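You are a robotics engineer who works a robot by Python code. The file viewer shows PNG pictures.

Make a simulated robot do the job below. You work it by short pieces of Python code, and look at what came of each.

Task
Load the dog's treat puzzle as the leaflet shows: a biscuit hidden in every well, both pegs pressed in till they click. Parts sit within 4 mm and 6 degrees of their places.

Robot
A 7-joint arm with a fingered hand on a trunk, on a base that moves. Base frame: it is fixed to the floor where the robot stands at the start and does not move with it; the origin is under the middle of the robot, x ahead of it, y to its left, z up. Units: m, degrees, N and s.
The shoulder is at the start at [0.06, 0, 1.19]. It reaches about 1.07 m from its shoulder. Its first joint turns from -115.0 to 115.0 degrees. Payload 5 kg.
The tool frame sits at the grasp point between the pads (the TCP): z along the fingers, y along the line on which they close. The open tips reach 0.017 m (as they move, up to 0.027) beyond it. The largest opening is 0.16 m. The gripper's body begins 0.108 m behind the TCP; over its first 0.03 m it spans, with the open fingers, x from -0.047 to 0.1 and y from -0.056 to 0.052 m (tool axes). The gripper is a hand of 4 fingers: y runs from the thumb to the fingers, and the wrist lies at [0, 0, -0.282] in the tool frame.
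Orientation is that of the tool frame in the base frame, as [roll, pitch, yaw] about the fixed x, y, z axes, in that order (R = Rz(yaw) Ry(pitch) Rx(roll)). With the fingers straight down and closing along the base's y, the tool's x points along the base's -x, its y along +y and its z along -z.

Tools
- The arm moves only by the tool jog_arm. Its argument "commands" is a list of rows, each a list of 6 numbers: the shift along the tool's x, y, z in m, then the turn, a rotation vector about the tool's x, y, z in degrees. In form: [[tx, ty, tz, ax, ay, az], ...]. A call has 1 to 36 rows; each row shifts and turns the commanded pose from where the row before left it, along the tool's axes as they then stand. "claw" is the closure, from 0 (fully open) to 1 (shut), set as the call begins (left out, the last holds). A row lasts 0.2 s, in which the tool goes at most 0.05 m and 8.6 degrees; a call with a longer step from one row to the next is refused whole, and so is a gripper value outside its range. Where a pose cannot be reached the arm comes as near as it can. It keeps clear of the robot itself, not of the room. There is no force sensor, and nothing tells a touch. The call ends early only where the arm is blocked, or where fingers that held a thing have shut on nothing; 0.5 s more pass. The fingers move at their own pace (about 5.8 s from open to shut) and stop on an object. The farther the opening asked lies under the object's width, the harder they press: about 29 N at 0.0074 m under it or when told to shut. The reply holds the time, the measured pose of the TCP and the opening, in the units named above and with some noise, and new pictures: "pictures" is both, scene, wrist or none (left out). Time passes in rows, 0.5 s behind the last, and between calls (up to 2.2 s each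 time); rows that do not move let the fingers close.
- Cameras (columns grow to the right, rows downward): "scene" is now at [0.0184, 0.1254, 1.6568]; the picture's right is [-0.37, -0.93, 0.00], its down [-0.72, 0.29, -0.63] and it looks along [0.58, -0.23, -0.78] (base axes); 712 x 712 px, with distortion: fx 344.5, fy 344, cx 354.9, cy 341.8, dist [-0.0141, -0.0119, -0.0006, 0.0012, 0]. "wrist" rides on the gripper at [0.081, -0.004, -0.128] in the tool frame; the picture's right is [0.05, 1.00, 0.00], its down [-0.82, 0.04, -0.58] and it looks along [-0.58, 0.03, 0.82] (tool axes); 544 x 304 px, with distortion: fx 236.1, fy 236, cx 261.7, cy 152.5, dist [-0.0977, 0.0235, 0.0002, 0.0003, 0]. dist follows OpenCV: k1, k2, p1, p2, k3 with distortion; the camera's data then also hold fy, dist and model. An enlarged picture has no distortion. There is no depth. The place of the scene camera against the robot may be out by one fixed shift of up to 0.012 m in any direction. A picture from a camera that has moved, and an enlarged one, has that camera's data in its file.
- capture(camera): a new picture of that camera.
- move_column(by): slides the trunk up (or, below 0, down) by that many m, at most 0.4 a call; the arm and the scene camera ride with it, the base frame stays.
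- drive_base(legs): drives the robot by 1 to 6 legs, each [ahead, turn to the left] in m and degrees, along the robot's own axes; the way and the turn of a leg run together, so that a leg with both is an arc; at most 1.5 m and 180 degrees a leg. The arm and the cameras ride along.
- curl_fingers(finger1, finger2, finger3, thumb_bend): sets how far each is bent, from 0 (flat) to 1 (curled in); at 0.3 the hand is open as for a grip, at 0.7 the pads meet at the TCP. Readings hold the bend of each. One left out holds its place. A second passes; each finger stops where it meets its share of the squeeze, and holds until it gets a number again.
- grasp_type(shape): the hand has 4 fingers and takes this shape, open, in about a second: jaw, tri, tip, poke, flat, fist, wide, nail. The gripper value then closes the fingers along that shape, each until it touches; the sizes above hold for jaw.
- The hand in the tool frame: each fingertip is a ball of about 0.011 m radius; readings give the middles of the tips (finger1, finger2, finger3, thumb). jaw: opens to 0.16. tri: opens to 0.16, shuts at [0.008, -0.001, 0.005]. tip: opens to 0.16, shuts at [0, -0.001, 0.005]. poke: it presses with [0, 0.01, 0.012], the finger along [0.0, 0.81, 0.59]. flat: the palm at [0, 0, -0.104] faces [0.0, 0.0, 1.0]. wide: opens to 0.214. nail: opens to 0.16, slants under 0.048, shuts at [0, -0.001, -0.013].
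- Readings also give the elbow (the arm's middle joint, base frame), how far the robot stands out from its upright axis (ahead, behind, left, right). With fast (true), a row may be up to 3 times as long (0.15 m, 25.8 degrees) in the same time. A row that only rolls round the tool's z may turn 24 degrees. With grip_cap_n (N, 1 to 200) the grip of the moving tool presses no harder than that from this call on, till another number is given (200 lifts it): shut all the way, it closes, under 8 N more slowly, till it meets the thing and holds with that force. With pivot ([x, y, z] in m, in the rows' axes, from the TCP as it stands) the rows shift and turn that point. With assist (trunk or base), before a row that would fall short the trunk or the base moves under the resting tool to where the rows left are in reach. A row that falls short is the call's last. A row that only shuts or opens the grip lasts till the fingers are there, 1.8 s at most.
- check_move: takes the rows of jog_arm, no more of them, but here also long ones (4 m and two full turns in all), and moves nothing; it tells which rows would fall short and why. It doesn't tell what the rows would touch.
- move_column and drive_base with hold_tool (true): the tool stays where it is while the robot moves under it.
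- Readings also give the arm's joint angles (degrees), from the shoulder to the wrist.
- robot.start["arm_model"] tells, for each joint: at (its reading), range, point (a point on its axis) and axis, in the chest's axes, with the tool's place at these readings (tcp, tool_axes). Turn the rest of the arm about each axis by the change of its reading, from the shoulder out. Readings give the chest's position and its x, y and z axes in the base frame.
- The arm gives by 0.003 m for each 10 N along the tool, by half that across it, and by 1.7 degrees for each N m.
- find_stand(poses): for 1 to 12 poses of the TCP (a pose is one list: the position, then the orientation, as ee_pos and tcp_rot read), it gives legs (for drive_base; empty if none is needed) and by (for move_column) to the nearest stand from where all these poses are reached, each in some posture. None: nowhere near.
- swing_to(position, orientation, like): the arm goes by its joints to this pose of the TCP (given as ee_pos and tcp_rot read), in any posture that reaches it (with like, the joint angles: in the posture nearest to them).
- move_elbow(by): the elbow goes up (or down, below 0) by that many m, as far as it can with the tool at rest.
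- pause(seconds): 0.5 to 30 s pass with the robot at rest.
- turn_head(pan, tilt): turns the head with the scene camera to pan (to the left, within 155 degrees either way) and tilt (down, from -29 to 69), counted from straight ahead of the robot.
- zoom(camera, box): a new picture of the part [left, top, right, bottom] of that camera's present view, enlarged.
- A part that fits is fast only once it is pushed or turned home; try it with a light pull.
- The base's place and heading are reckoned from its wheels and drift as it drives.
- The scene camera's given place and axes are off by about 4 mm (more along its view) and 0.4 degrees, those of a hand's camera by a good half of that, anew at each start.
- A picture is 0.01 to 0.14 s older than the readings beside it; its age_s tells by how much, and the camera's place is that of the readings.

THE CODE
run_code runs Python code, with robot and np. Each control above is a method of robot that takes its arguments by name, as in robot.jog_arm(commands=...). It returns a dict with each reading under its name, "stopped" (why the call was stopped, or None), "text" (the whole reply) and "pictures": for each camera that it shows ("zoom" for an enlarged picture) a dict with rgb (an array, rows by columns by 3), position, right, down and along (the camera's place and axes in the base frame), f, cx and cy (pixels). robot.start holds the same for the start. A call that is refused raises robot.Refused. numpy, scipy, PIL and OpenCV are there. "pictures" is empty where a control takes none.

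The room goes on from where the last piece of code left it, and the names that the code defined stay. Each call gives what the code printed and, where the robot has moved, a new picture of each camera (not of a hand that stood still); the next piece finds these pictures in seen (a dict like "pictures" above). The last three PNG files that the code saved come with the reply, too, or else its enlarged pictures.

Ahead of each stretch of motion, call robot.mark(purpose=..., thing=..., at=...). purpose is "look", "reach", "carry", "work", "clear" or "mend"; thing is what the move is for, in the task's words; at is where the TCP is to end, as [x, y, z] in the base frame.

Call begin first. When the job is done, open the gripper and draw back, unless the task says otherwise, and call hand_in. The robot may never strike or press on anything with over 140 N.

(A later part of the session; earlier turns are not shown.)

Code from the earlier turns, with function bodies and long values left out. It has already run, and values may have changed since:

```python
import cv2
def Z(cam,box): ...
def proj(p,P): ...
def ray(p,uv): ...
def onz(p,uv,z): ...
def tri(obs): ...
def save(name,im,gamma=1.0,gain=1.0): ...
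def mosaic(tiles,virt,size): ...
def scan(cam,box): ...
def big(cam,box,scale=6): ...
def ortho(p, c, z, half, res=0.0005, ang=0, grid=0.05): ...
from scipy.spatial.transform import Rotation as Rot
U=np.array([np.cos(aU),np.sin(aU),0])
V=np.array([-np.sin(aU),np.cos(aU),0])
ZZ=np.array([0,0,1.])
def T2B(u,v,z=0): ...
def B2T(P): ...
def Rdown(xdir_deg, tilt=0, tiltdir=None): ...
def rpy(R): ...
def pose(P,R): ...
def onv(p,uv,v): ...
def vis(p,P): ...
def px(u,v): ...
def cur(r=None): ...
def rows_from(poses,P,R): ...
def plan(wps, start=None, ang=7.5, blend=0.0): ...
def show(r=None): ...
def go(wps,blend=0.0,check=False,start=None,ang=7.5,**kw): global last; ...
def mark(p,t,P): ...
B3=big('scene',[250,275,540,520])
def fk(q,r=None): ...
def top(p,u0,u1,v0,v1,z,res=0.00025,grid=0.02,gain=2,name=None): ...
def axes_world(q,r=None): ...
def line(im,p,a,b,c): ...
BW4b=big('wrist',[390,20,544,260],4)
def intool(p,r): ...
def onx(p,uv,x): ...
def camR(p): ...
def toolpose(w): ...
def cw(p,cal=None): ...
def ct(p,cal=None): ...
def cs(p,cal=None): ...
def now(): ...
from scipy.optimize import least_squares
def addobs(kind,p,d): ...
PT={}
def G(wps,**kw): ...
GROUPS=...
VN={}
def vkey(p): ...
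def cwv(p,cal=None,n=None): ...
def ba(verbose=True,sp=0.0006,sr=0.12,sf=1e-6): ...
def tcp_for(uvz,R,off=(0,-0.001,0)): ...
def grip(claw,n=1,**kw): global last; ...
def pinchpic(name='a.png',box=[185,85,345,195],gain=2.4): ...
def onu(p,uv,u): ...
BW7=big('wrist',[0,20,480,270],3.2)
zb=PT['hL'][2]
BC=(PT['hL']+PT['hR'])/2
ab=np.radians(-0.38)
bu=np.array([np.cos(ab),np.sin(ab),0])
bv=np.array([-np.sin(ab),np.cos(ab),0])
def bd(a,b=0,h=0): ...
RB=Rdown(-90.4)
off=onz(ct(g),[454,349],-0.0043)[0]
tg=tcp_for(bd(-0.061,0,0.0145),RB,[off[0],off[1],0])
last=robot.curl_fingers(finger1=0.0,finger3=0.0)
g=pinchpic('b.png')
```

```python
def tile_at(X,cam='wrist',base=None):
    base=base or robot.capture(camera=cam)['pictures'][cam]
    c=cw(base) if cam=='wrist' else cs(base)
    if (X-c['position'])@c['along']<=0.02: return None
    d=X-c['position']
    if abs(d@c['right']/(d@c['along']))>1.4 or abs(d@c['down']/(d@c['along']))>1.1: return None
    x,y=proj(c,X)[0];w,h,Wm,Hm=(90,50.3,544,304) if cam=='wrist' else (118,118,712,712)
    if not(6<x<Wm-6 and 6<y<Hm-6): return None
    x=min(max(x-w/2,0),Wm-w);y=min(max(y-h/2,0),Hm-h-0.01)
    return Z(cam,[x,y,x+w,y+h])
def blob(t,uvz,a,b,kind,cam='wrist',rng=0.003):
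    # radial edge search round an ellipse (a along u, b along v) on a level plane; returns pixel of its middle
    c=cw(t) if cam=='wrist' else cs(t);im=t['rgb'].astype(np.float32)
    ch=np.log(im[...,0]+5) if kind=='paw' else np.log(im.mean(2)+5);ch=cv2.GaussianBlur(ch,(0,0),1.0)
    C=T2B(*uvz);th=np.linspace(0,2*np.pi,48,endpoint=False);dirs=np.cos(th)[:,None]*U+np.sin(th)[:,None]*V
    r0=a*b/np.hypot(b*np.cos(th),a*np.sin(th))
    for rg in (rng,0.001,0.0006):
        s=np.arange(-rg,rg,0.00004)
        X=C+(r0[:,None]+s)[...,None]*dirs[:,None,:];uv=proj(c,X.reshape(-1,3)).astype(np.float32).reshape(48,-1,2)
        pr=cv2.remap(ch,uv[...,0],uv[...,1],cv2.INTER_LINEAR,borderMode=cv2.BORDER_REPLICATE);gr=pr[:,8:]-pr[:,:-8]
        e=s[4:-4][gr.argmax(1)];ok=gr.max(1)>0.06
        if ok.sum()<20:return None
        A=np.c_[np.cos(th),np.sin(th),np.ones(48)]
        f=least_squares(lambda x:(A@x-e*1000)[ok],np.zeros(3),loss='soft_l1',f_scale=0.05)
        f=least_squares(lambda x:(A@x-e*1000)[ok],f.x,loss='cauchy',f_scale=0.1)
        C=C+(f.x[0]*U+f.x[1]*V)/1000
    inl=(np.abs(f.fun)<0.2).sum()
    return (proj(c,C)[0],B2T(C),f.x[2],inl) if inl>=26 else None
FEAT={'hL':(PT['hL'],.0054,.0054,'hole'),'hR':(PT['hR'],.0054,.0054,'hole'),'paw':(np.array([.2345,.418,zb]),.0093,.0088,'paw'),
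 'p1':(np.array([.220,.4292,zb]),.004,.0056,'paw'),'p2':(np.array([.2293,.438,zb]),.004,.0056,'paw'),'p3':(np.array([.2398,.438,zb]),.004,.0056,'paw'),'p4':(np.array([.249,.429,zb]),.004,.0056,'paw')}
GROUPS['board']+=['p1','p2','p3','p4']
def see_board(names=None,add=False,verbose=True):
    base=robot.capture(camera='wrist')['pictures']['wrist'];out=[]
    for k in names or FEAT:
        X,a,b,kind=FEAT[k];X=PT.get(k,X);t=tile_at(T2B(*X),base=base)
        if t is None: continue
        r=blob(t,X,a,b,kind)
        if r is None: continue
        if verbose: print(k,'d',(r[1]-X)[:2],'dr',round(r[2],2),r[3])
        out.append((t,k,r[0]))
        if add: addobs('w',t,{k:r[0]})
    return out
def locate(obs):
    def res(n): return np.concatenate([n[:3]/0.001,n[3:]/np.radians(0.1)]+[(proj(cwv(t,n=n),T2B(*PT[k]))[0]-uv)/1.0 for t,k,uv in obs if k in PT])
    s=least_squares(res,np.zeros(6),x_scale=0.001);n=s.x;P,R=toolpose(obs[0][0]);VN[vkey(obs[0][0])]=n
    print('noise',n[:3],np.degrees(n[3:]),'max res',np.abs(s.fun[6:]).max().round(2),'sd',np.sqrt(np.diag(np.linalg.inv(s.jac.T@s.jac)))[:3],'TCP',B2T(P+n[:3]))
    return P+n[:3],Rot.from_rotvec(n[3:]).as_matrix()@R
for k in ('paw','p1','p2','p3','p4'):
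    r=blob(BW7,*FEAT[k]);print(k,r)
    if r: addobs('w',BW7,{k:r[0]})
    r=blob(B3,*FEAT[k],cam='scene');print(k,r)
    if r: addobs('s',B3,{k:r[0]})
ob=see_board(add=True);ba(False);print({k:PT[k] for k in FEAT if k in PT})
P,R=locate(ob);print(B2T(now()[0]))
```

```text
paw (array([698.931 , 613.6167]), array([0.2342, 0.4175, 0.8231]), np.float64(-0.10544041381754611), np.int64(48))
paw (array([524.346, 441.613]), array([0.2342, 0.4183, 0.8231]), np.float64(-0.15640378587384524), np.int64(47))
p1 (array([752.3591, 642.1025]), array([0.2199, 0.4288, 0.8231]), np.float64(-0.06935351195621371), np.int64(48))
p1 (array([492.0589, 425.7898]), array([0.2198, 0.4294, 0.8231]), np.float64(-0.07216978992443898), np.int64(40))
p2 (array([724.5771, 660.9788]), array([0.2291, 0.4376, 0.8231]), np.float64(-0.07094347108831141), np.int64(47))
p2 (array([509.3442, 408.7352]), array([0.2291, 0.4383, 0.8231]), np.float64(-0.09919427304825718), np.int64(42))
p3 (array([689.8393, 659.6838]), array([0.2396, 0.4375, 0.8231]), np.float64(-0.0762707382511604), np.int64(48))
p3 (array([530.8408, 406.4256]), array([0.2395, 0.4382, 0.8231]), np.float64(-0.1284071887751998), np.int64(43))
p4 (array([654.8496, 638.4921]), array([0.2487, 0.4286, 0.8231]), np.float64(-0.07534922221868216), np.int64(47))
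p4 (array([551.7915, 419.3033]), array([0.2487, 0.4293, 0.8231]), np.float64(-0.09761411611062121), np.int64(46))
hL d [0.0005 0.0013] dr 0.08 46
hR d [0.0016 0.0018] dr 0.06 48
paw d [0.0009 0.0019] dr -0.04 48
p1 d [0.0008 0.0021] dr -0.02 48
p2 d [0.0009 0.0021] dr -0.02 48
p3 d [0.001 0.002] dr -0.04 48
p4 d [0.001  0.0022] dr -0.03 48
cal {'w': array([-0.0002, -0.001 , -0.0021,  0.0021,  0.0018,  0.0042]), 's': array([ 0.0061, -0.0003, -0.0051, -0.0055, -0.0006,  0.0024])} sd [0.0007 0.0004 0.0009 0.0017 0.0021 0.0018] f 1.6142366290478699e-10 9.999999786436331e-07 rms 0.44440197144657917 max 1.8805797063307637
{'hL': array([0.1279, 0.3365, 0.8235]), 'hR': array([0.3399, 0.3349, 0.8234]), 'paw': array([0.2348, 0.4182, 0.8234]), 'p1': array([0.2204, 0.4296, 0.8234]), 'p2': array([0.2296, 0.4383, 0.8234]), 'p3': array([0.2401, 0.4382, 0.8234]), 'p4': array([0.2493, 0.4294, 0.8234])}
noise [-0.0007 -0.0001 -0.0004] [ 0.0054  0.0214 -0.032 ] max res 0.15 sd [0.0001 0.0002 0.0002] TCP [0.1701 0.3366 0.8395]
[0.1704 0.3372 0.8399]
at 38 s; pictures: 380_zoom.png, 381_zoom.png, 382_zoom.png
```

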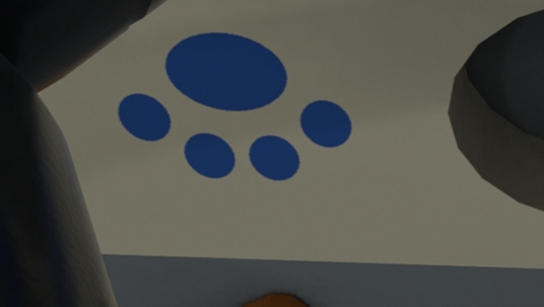

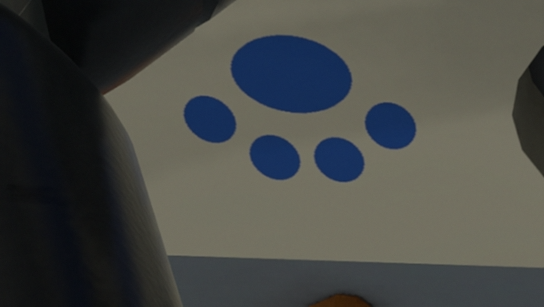

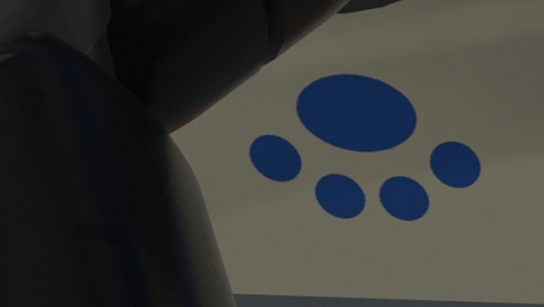

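```python
BC=(PT['hL']+PT['hR'])/2
off=onz(ct(g),[450,348],-0.0043)[0];print(off)
tg=tcp_for(bd(-0.061,0,0.0015),RB,[off[0],off[1]+0.0007,0]);print(B2T(tg))
go([(tg,RB,0.004)],start=(P,R));print(last['fingertips'],last['bend'])
P,R=locate(see_board(verbose=False));pinchpic('a.png')
mark('clear','first biscuit',T2B(0.19,0.34,0.865))
grip(0.83);print(last['fingertips'])
g=pinchpic('b.png')
```

```text
[ 0.0006 -0.0038 -0.0043]
[0.1698 0.3367 0.8249]
t 38.7 stop None uvz [0.1693 0.3352 0.8247] rot [-180.0, -0.2, -142.8] open 0.1267 q [-22.8, 41.8, 3.5, 115.3, -12.6, 26.9, -68.4] chest z 1.1893
[[0.0299, 0.114, -0.008], [-0.0003, 0.0137, -0.0115], [-0.0304, 0.1106, -0.0039], [-0.0002, -0.0225, -0.0134]] [0.1, 0.73, 0.14, 0.55]
noise [0.0003 0.0017 0.0013] [-0.0208 -0.0237  0.0519] max res 0.12 sd [0.0002 0.0002 0.0002] TCP [0.1694 0.336  0.8244]
t 40.2 stop None uvz [0.1694 0.335  0.8248] rot [-180.0, -0.2, -142.8] open 0.0267 q [-22.8, 41.7, 3.5, 115.3, -12.6, 26.9, -68.5] chest z 1.1893
[0.0001, 0.0233, -0.0105] [-0.0005, -0.027, -0.0127] [0.03, 0.68, 0.02, 0.54]
[[0.0299, 0.1215, -0.0114], [0.0001, 0.0233, -0.0105], [-0.0304, 0.123, -0.013], [-0.0005, -0.027, -0.0127]]
at 40 s; pictures: scene, wrist, a.png, b.png
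```

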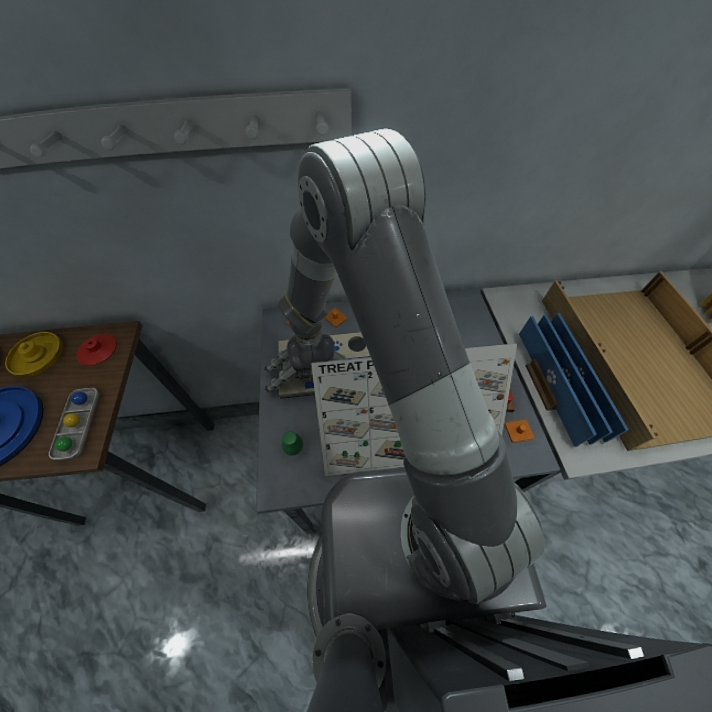

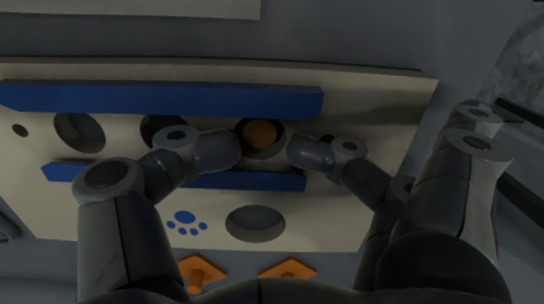

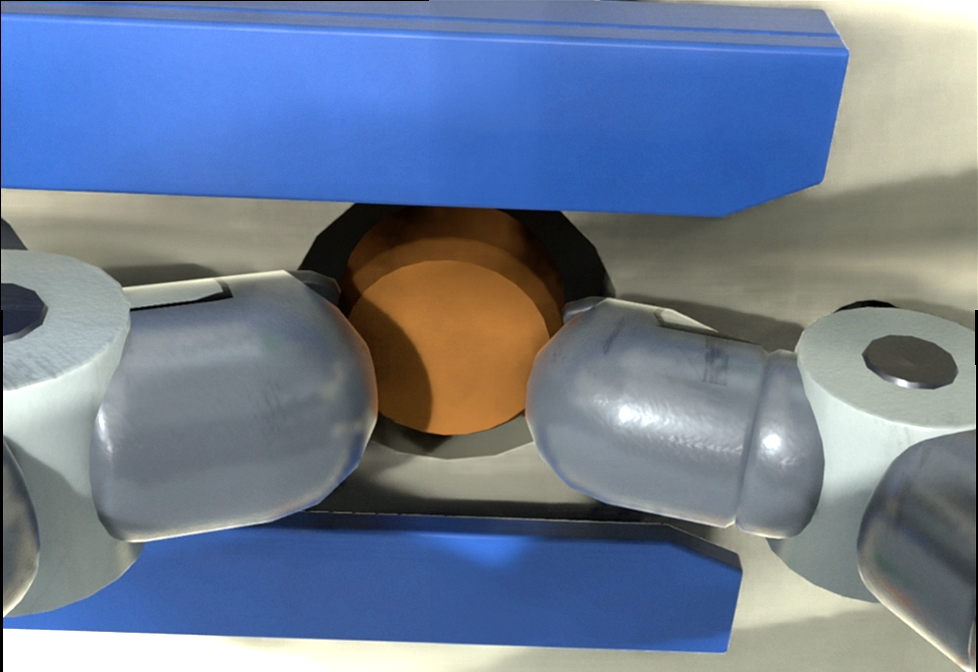

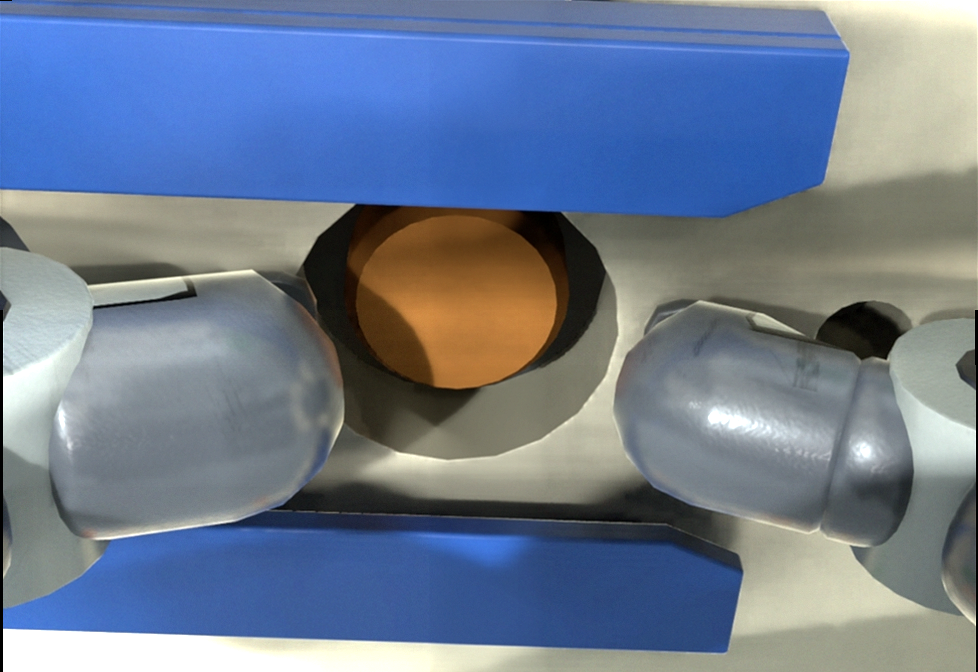

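```python
print('biscuit1',B2T(onz(cwv(g),[456,302],zb-0.0035))[0]-bd(-0.061))
RT=Rdown(-90.4,6.5,0)
b=PT['b5']
mark('reach','second biscuit',tcp_for([b[0],b[1],0.81],RT))
go([(T2B(0.172,0.337,0.862),None,0.013),(T2B(0.49,0.335,0.858),RT,0.03),(tcp_for([b[0],b[1],0.829],RT,(0,-0.002,0)),None,0.01)],start=(P,R),blend=0.02)
P,R=now();print(B2T(P));g=pinchpic('a.png')
```

```text
biscuit1 [ 0.0011 -0.0031 -0.0038]
t 44.3 stop None uvz [0.5018 0.3284 0.8293] rot [173.6, 0.2, -142.8] open 0.0267 q [31.1, 41.2, 13.3, 117.2, -13.7, 28.8, -114.8] chest z 1.1892
[0.5002 0.3305 0.8301]
at 44 s; pictures: scene, wrist, a.png
```

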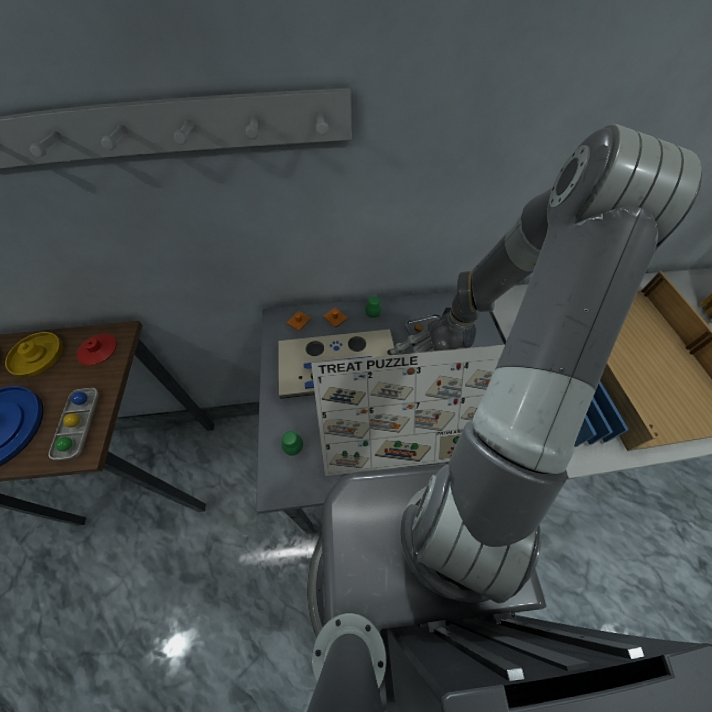

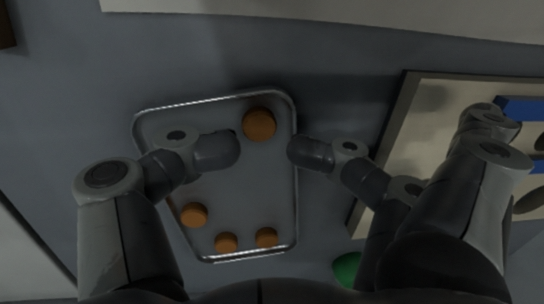

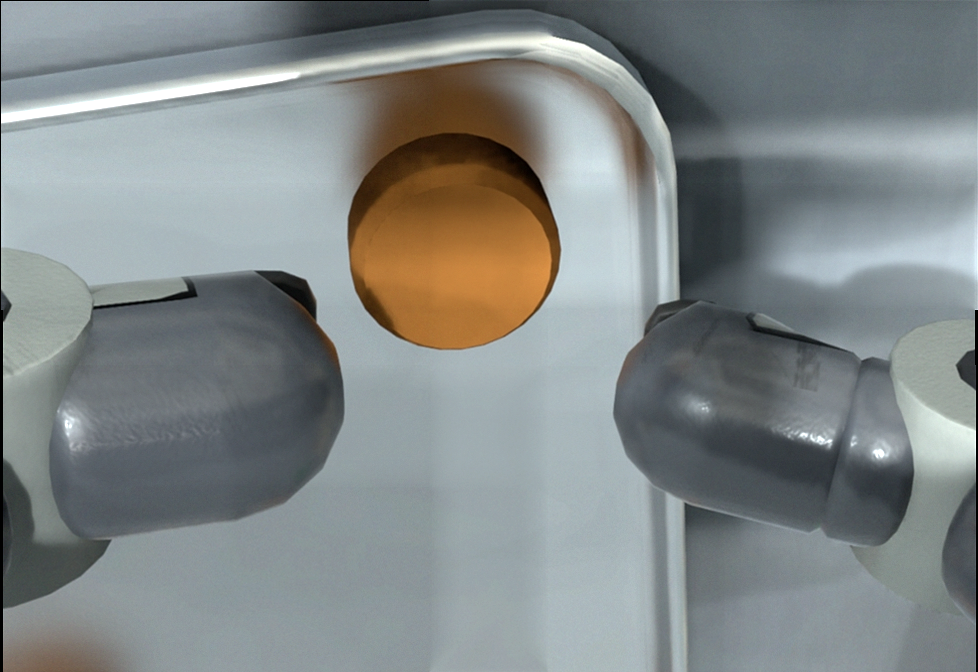

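```python
def est():
    P,R=now();P2,R2=cur();return (P+P2)/2,Rot.from_matrix([R,R2]).mean().as_matrix()
def cwp(p,pose):
    q=ct(p);P,R=pose
    q['position']=P+R@q['position']
    for k in('right','down','along'):q[k]=R@q[k]
    return q
P,R=est();zbis=PT['b5'][2]
b=B2T(onz(cwp(g,(P,R)),[459,267.5],zbis))[0];print(b,PT['b5'])
tg=tcp_for([b[0],b[1],zbis-0.0045],RT,(0.0003,-0.002,0));print(B2T(tg))
go([(tg,RT,0.006)],start=(P,R));print(B2T(est()[0]))
grip(0.924);print(last['fingertips']);g=pinchpic('a.png')
```

```text
[0.5023 0.3299 0.8147] [0.5032 0.3295 0.8147]
[0.5003 0.3302 0.8104]
t 45.6 stop None uvz [0.5019 0.3312 0.8109] rot [173.6, 0.2, -142.8] open 0.0267 q [30.4, 44.0, 12.7, 116.2, -13.8, 26.7, -113.8] chest z 1.1892
[0.5011 0.3313 0.8115]
t 46.9 stop None uvz [0.5003 0.3304 0.8111] rot [173.2, 0.2, -142.7] open 0.0152 q [30.9, 43.9, 13.1, 116.2, -13.7, 26.9, -114.2] chest z 1.1893
[0.0006, 0.0165, -0.0126] [0.0001, -0.0221, -0.0142] [0.1, 0.72, 0.08, 0.56]
[[0.0296, 0.1157, -0.0078], [0.0006, 0.0165, -0.0126], [-0.03, 0.1156, -0.0081], [0.0001, -0.0221, -0.0142]]
at 47 s; pictures: scene, wrist, a.png
```

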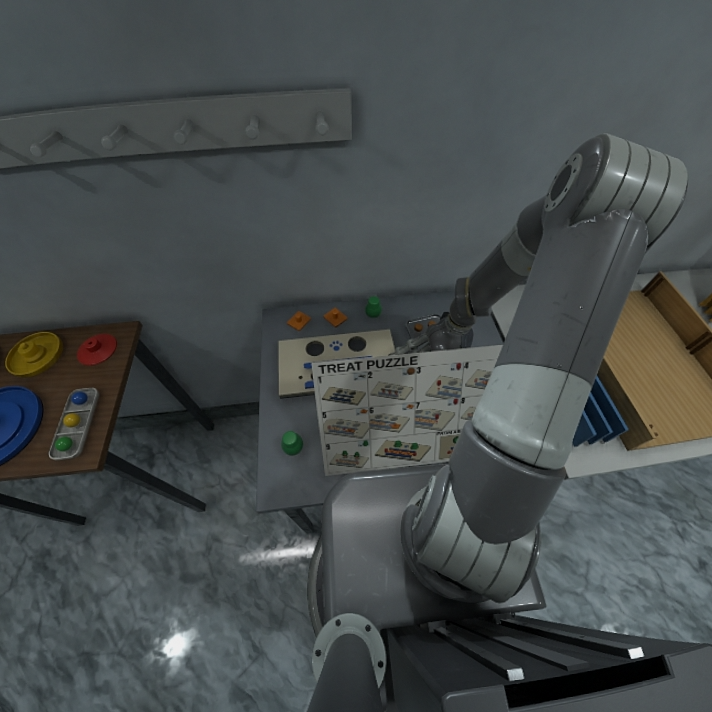

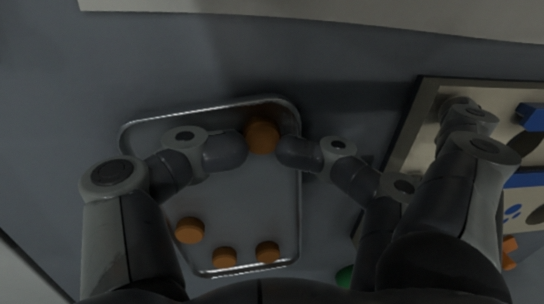

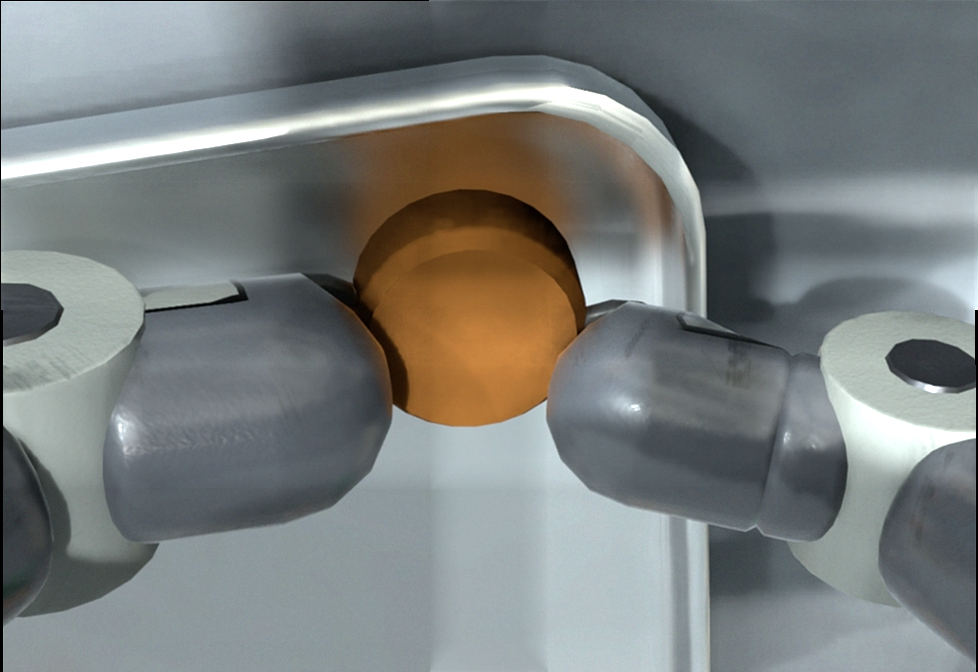

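```python
P,R=est()
mark('carry','second biscuit to a small well',T2B(*bd(0.061,0,0.003)))
go([(P+[0,0,0.024],RT,0.008)],start=(P,R),grip_cap_n=12)
print(last['fingertips'],last['bend']);g=pinchpic('a.png')
```

```text
t 48.0 stop None uvz [0.5013 0.3295 0.8351] rot [173.7, -0.3, -142.6] open 0.0138 q [29.6, 40.5, 12.1, 116.9, -12.5, 30.1, -116.0] chest z 1.189
[[0.0298, 0.0962, 0.0036], [0.0003, 0.0173, -0.0113], [-0.0307, 0.0994, 0.0031], [0.0001, -0.0221, -0.0142]] [0.26, 0.72, 0.23, 0.56]
at 48 s; pictures: scene, wrist, a.png
```

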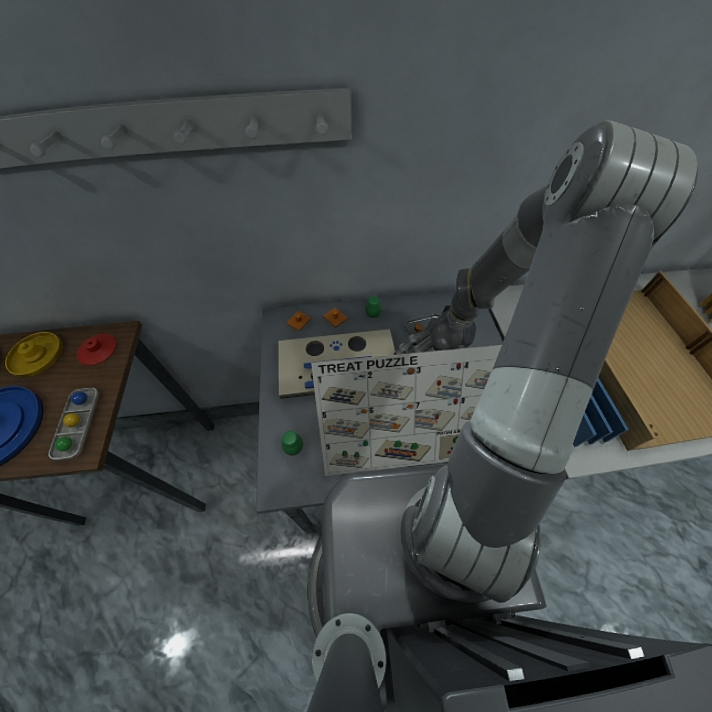

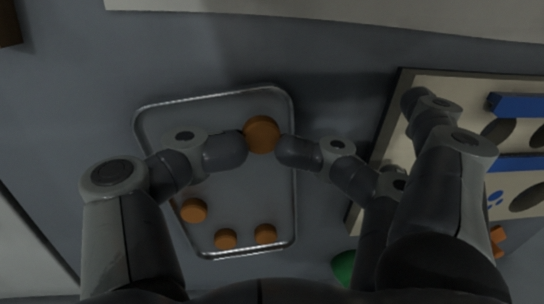

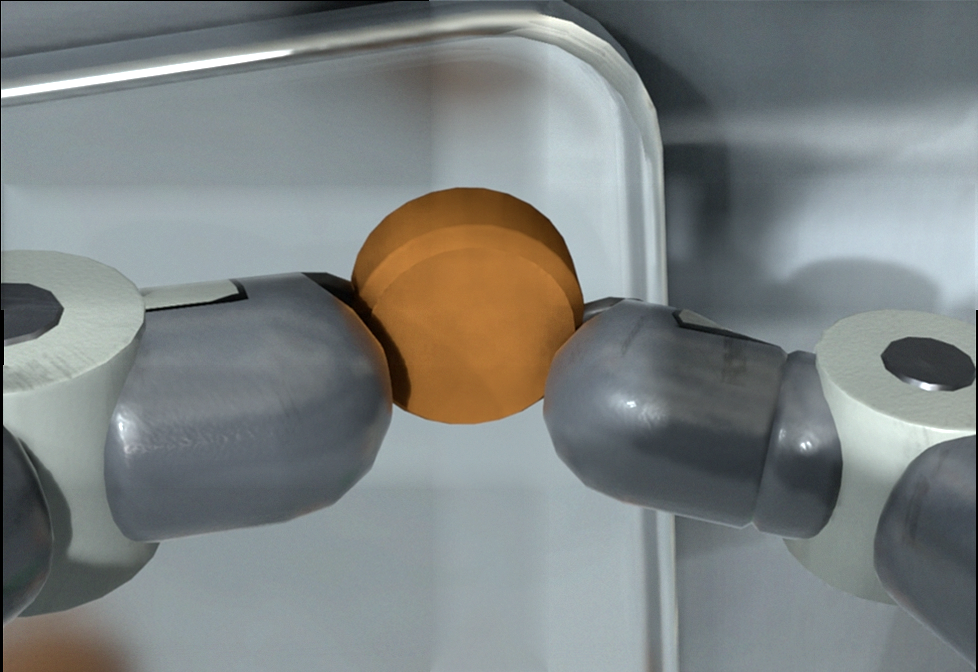

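```python
off=onz(ct(g),[471,336],-0.004)[0];print(off)
P,R=est()
go([(T2B(0.48,0.333,0.856),RT,0.016),(T2B(0.315,0.335,0.856),None,0.028),(tcp_for(bd(0.061,0,0.02),RT,[off[0],off[1],0.002]),None,0.012)],start=(P,R),blend=0.02)
last=robot.curl_fingers(finger1=0.0,finger3=0.0);print(last['fingertips'],last['bend'])
ob=see_board(add=True);P,R=locate(ob);g=pinchpic('a.png')
```

```text
[ 0.002  -0.0017 -0.004 ]
t 50.7 stop None uvz [0.2951 0.3349 0.8447] rot [173.7, -0.1, -142.5] open 0.0137 q [4.2, 37.2, 12.4, 122.4, -9.3, 24.0, -90.1] chest z 1.189
[[0.0302, 0.1133, -0.0072], [0.0003, 0.0173, -0.0113], [-0.0308, 0.1126, -0.0078], [0.0001, -0.0221, -0.0142]] [0.12, 0.72, 0.12, 0.56]
hR d [-0.0002 -0.0003] dr 0.04 35
paw d [-0.0005 -0.0008] dr -0.14 48
p1 d [-0.0004 -0.0009] dr -0.08 48
p2 d [-0.0004 -0.0009] dr -0.08 48
p3 d [-0.0005 -0.0009] dr -0.09 48
p4 d [-0.0005 -0.0009] dr -0.07 48
noise [ 0.0006  0.0001 -0.    ] [ 0.0701 -0.0124 -0.1429] max res 0.57 sd [0.0002 0.0001 0.0003] TCP [0.2945 0.3366 0.8446]
at 52 s; pictures: scene, wrist, a.png
```

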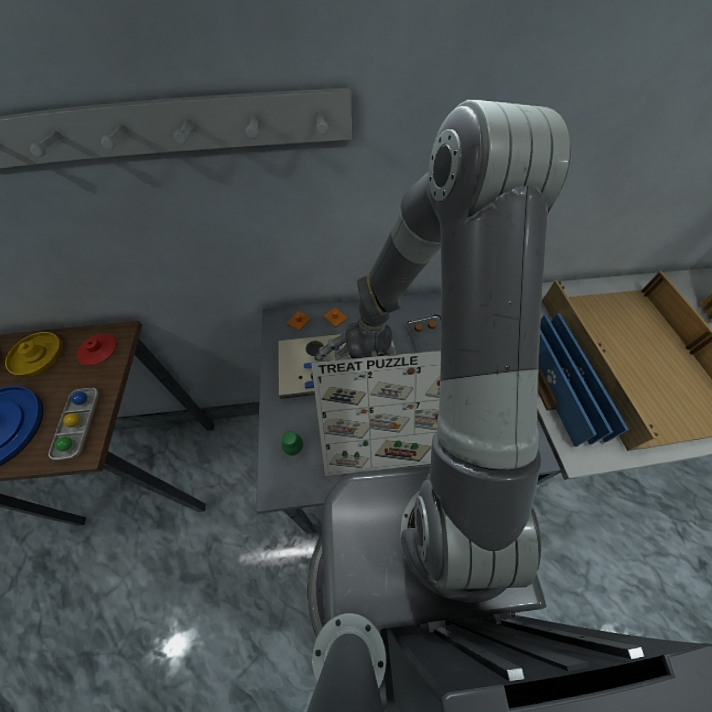

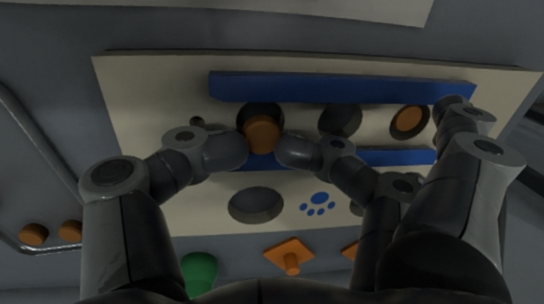

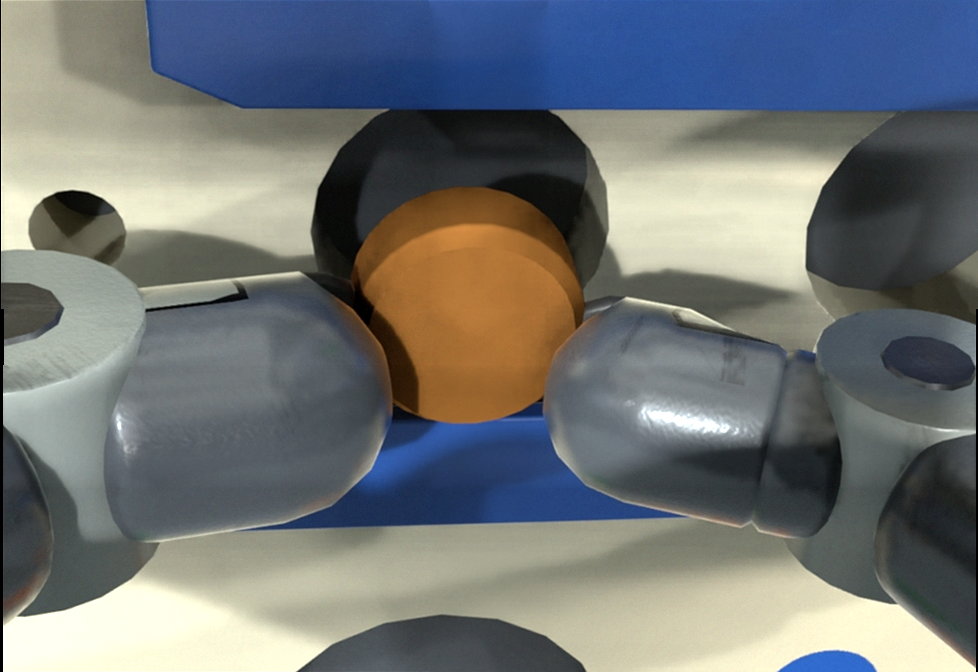

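```python
tg=tcp_for(bd(0.061,0,0),RT,[off[0],off[1]+0.0005,-0.004]);tg[2]=BC[2]+0.0035;print(B2T(tg))
go([(tg,RT,0.005)],start=(P,R))
mark('clear','second biscuit',T2B(0.30,0.34,0.86))
grip(0.83);print(last['fingertips'])
P,R=locate(see_board(verbose=False));g=pinchpic('b.png')
```

```text
[0.2933 0.3373 0.8269]
t 52.9 stop None uvz [0.293  0.3384 0.8276] rot [173.7, -0.1, -142.5] open 0.1259 q [3.5, 39.7, 11.8, 121.6, -9.3, 22.0, -89.2] chest z 1.189
t 54.4 stop None uvz [0.2931 0.3385 0.8277] rot [173.7, 0.0, -142.5] open 0.0265 q [3.6, 39.7, 11.9, 121.6, -9.2, 22.0, -89.2] chest z 1.189
[0.0007, 0.024, -0.0111] [0.0006, -0.0268, -0.0137] [0.02, 0.68, 0.01, 0.54]
[[0.0302, 0.122, -0.0134], [0.0007, 0.024, -0.0111], [-0.0295, 0.1249, -0.015], [0.0006, -0.0268, -0.0137]]
noise [ 0.0009 -0.0006  0.0005] [ 0.0056 -0.0102 -0.0104] max res 0.38 sd [0.0004 0.0006 0.0005] TCP [0.2926 0.3389 0.827 ]
at 54 s; pictures: scene, wrist, b.png
```

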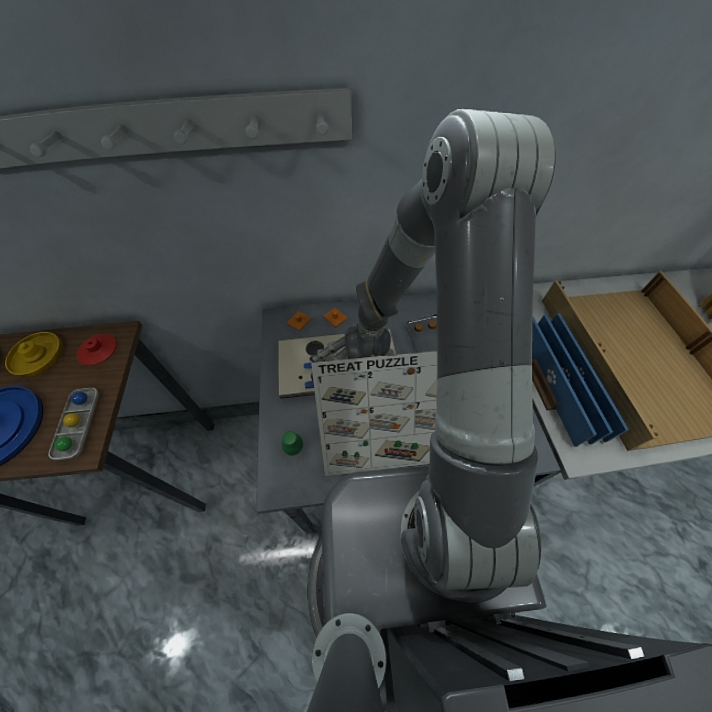

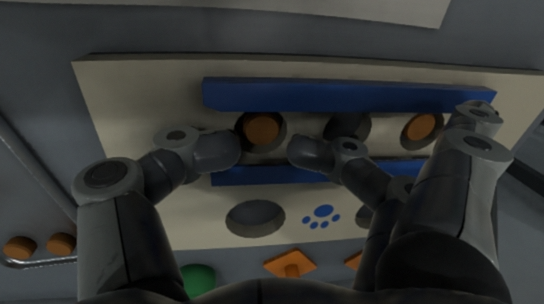

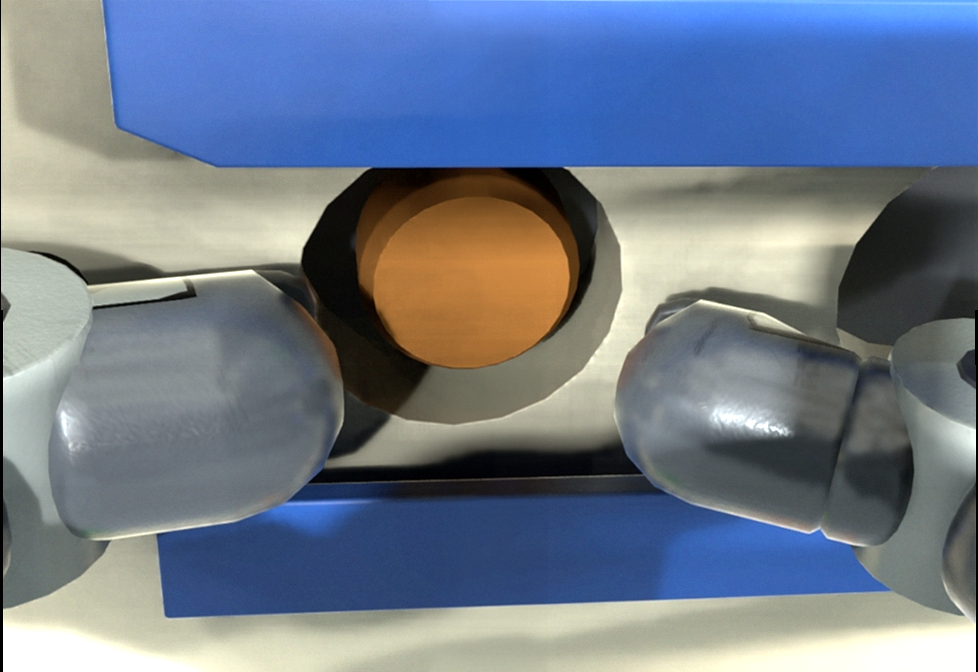

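```python
print('biscuit2',B2T(onz(cwv(g),[472,282],zb-0.0035))[0]-bd(0.061))
b=PT['b3'];R3=Rdown(-90.4,1.5,0)
mark('reach','third biscuit',tcp_for([b[0],b[1],0.811],R3))
go([(T2B(0.296,0.34,0.858),None,0.013),(T2B(0.548,0.42,0.852),R3,0.03),(tcp_for([b[0],b[1],0.829],R3,(0,-0.002,0)),None,0.01)],start=(P,R),blend=0.02)
P,R=est();print(B2T(P));g=pinchpic('a.png')
```

```text
biscuit2 [-0.0015  0.0015 -0.0038]
t 57.8 stop None uvz [0.5609 0.4236 0.8285] rot [178.4, -0.3, -142.5] open 0.0266 q [25.2, 49.2, 8.2, 97.2, -18.9, 40.8, -116.1] chest z 1.1895
[0.5606 0.4235 0.828 ]
at 58 s; pictures: scene, wrist, a.png
```

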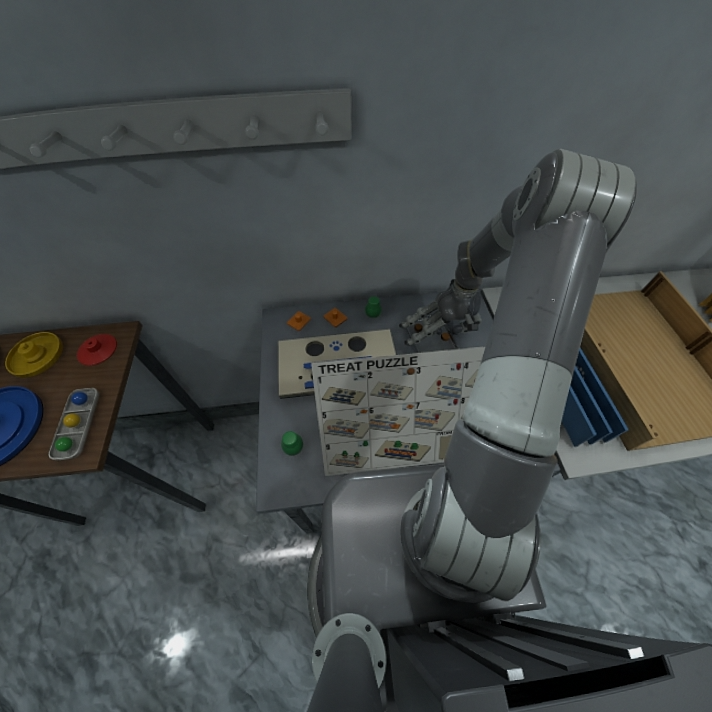

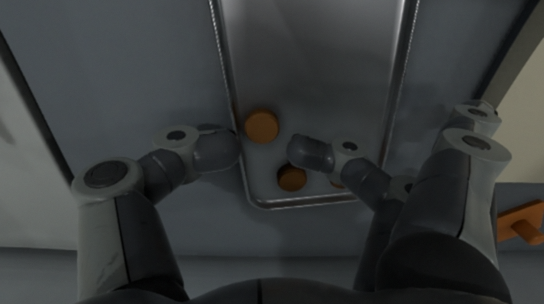

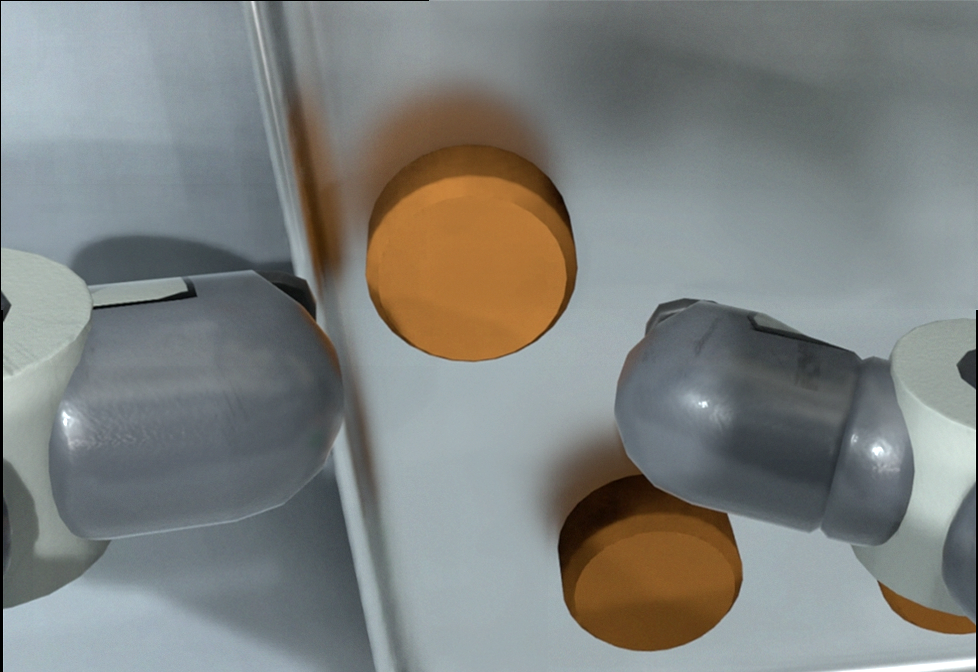

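```python
b=B2T(onz(cwp(g,(P,R)),[473,278],zbis))[0];print(b,PT['b3'])
tg=tcp_for([b[0],b[1],zbis-0.0038],R3,(0.0,-0.002,0));print(B2T(tg))
go([(tg,R3,0.006)],start=(P,R));P,R=est();print(B2T(P))
grip(0.924,grip_cap_n=8)
mark('carry','third biscuit to the middle well',T2B(*bd(0,0,0.003)))
go([(P+[0,0,0.024],R3,0.008)],start=(P,R))
print(last['fingertips'],last['bend']);g=pinchpic('a.png')
```

```text
[0.5616 0.4242 0.8147] [0.5613 0.4244 0.8148]
[0.5596 0.4243 0.811 ]
t 59.0 stop None uvz [0.5594 0.423  0.8117] rot [178.4, 0.1, -142.5] open 0.0266 q [25.2, 51.0, 8.1, 97.0, -18.7, 38.4, -115.1] chest z 1.1895
[0.5591 0.4237 0.8123]
t 60.3 stop None uvz [0.559  0.4231 0.8118] rot [178.4, 0.2, -142.5] open 0.0137 q [25.1, 50.9, 8.1, 97.0, -18.7, 38.4, -115.1] chest z 1.1895
[0.0006, 0.0162, -0.013] [0.0005, -0.0229, -0.0137] [0.12, 0.72, 0.1, 0.56]
t 61.4 stop None uvz [0.5581 0.4249 0.8354] rot [178.7, -0.1, -142.9] open 0.0132 q [24.0, 48.1, 6.9, 97.7, -17.5, 40.8, -116.4] chest z 1.1895
[[0.0299, 0.0978, 0.0031], [-0.0004, 0.0172, -0.0109], [-0.0295, 0.1051, 0.0005], [0.0005, -0.0229, -0.0137]] [0.24, 0.72, 0.16, 0.56]
at 61 s; pictures: scene, wrist, a.png
```

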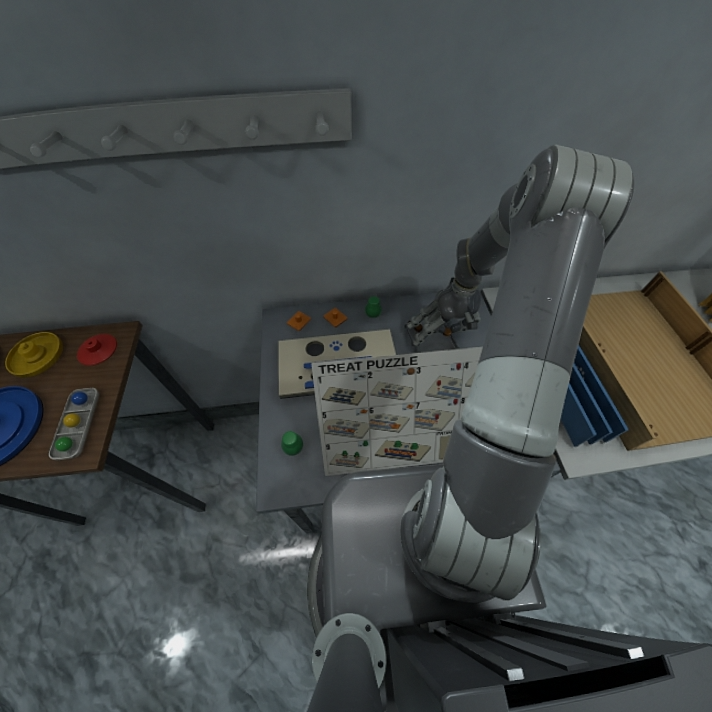

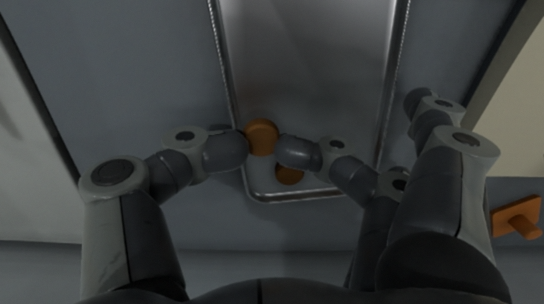

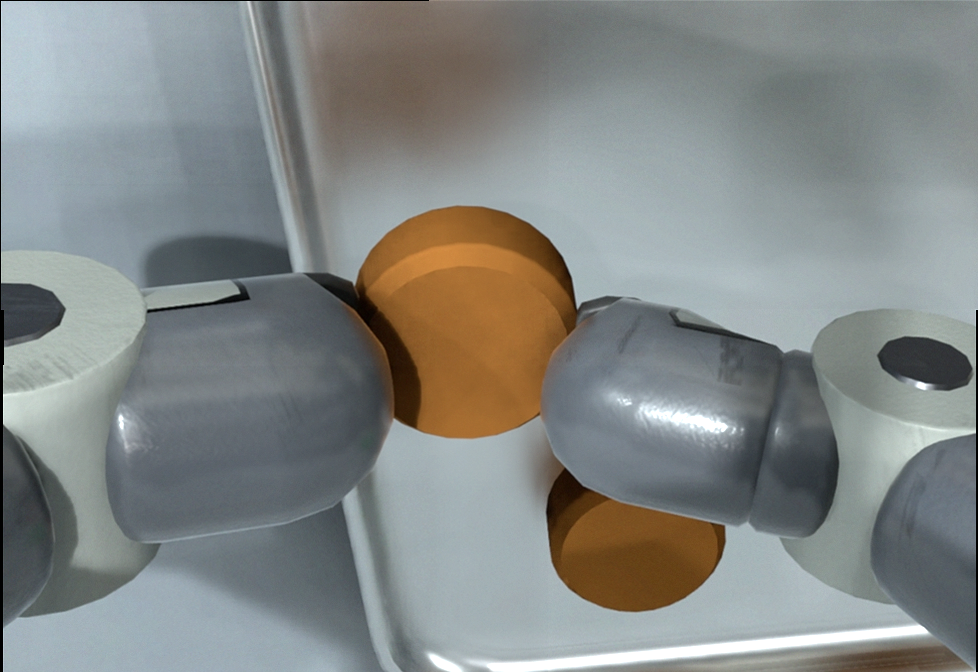

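```python
off=onz(ct(g),[467,352],-0.003)[0];print(off)
P,R=est();R4=Rdown(-90.4,3,0)
go([(T2B(0.535,0.415,0.858),R3,0.016),(T2B(0.255,0.338,0.858),R4,0.028),(tcp_for(bd(0,0,0.023),R4,[off[0],off[1],0.0]),None,0.012)],start=(P,R),blend=0.02)
last=robot.curl_fingers(finger1=0.0,finger3=0.0);print(last['fingertips'],last['bend'])
ob=see_board(add=True);P,R=locate(ob);g=pinchpic('a.png')
BW8=big('wrist',[130,20,420,130],5);save('b.png',BW8['rgb'],gain=1.8)
BW8b=big('wrist',[170,225,370,290],6);save('c.png',BW8b['rgb'],gain=1.8)
```

```text
[-0.0007 -0.002  -0.003 ]
t 65.3 stop None uvz [0.2324 0.335  0.8491] rot [176.9, 0.2, -142.7] open 0.0134 q [-10.4, 36.8, 7.3, 120.7, -10.1, 25.2, -79.3] chest z 1.1893
[[0.0299, 0.1124, -0.0061], [-0.0001, 0.0164, -0.0107], [-0.0304, 0.1142, -0.0057], [0.0005, -0.0229, -0.0137]] [0.12, 0.72, 0.11, 0.56]
hL d [ 0.0003 -0.0008] dr 0.03 48
hR d [ 0.     -0.0005] dr 0.03 48
paw d [-0.0002 -0.0008] dr -0.1 48
p1 d [-0.0001 -0.0009] dr -0.06 48
p2 d [-0.0002 -0.0009] dr -0.07 48
p3 d [-0.0002 -0.0008] dr -0.06 48
p4 d [-0.0002 -0.0008] dr -0.05 48
noise [0.0005 0.0003 0.0002] [ 0.0735  0.0157 -0.0526] max res 0.82 sd [0.0001 0.0001 0.0001] TCP [0.232  0.3351 0.8484]
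at 66 s; pictures: scene, wrist, a.png, b.png, c.png
```

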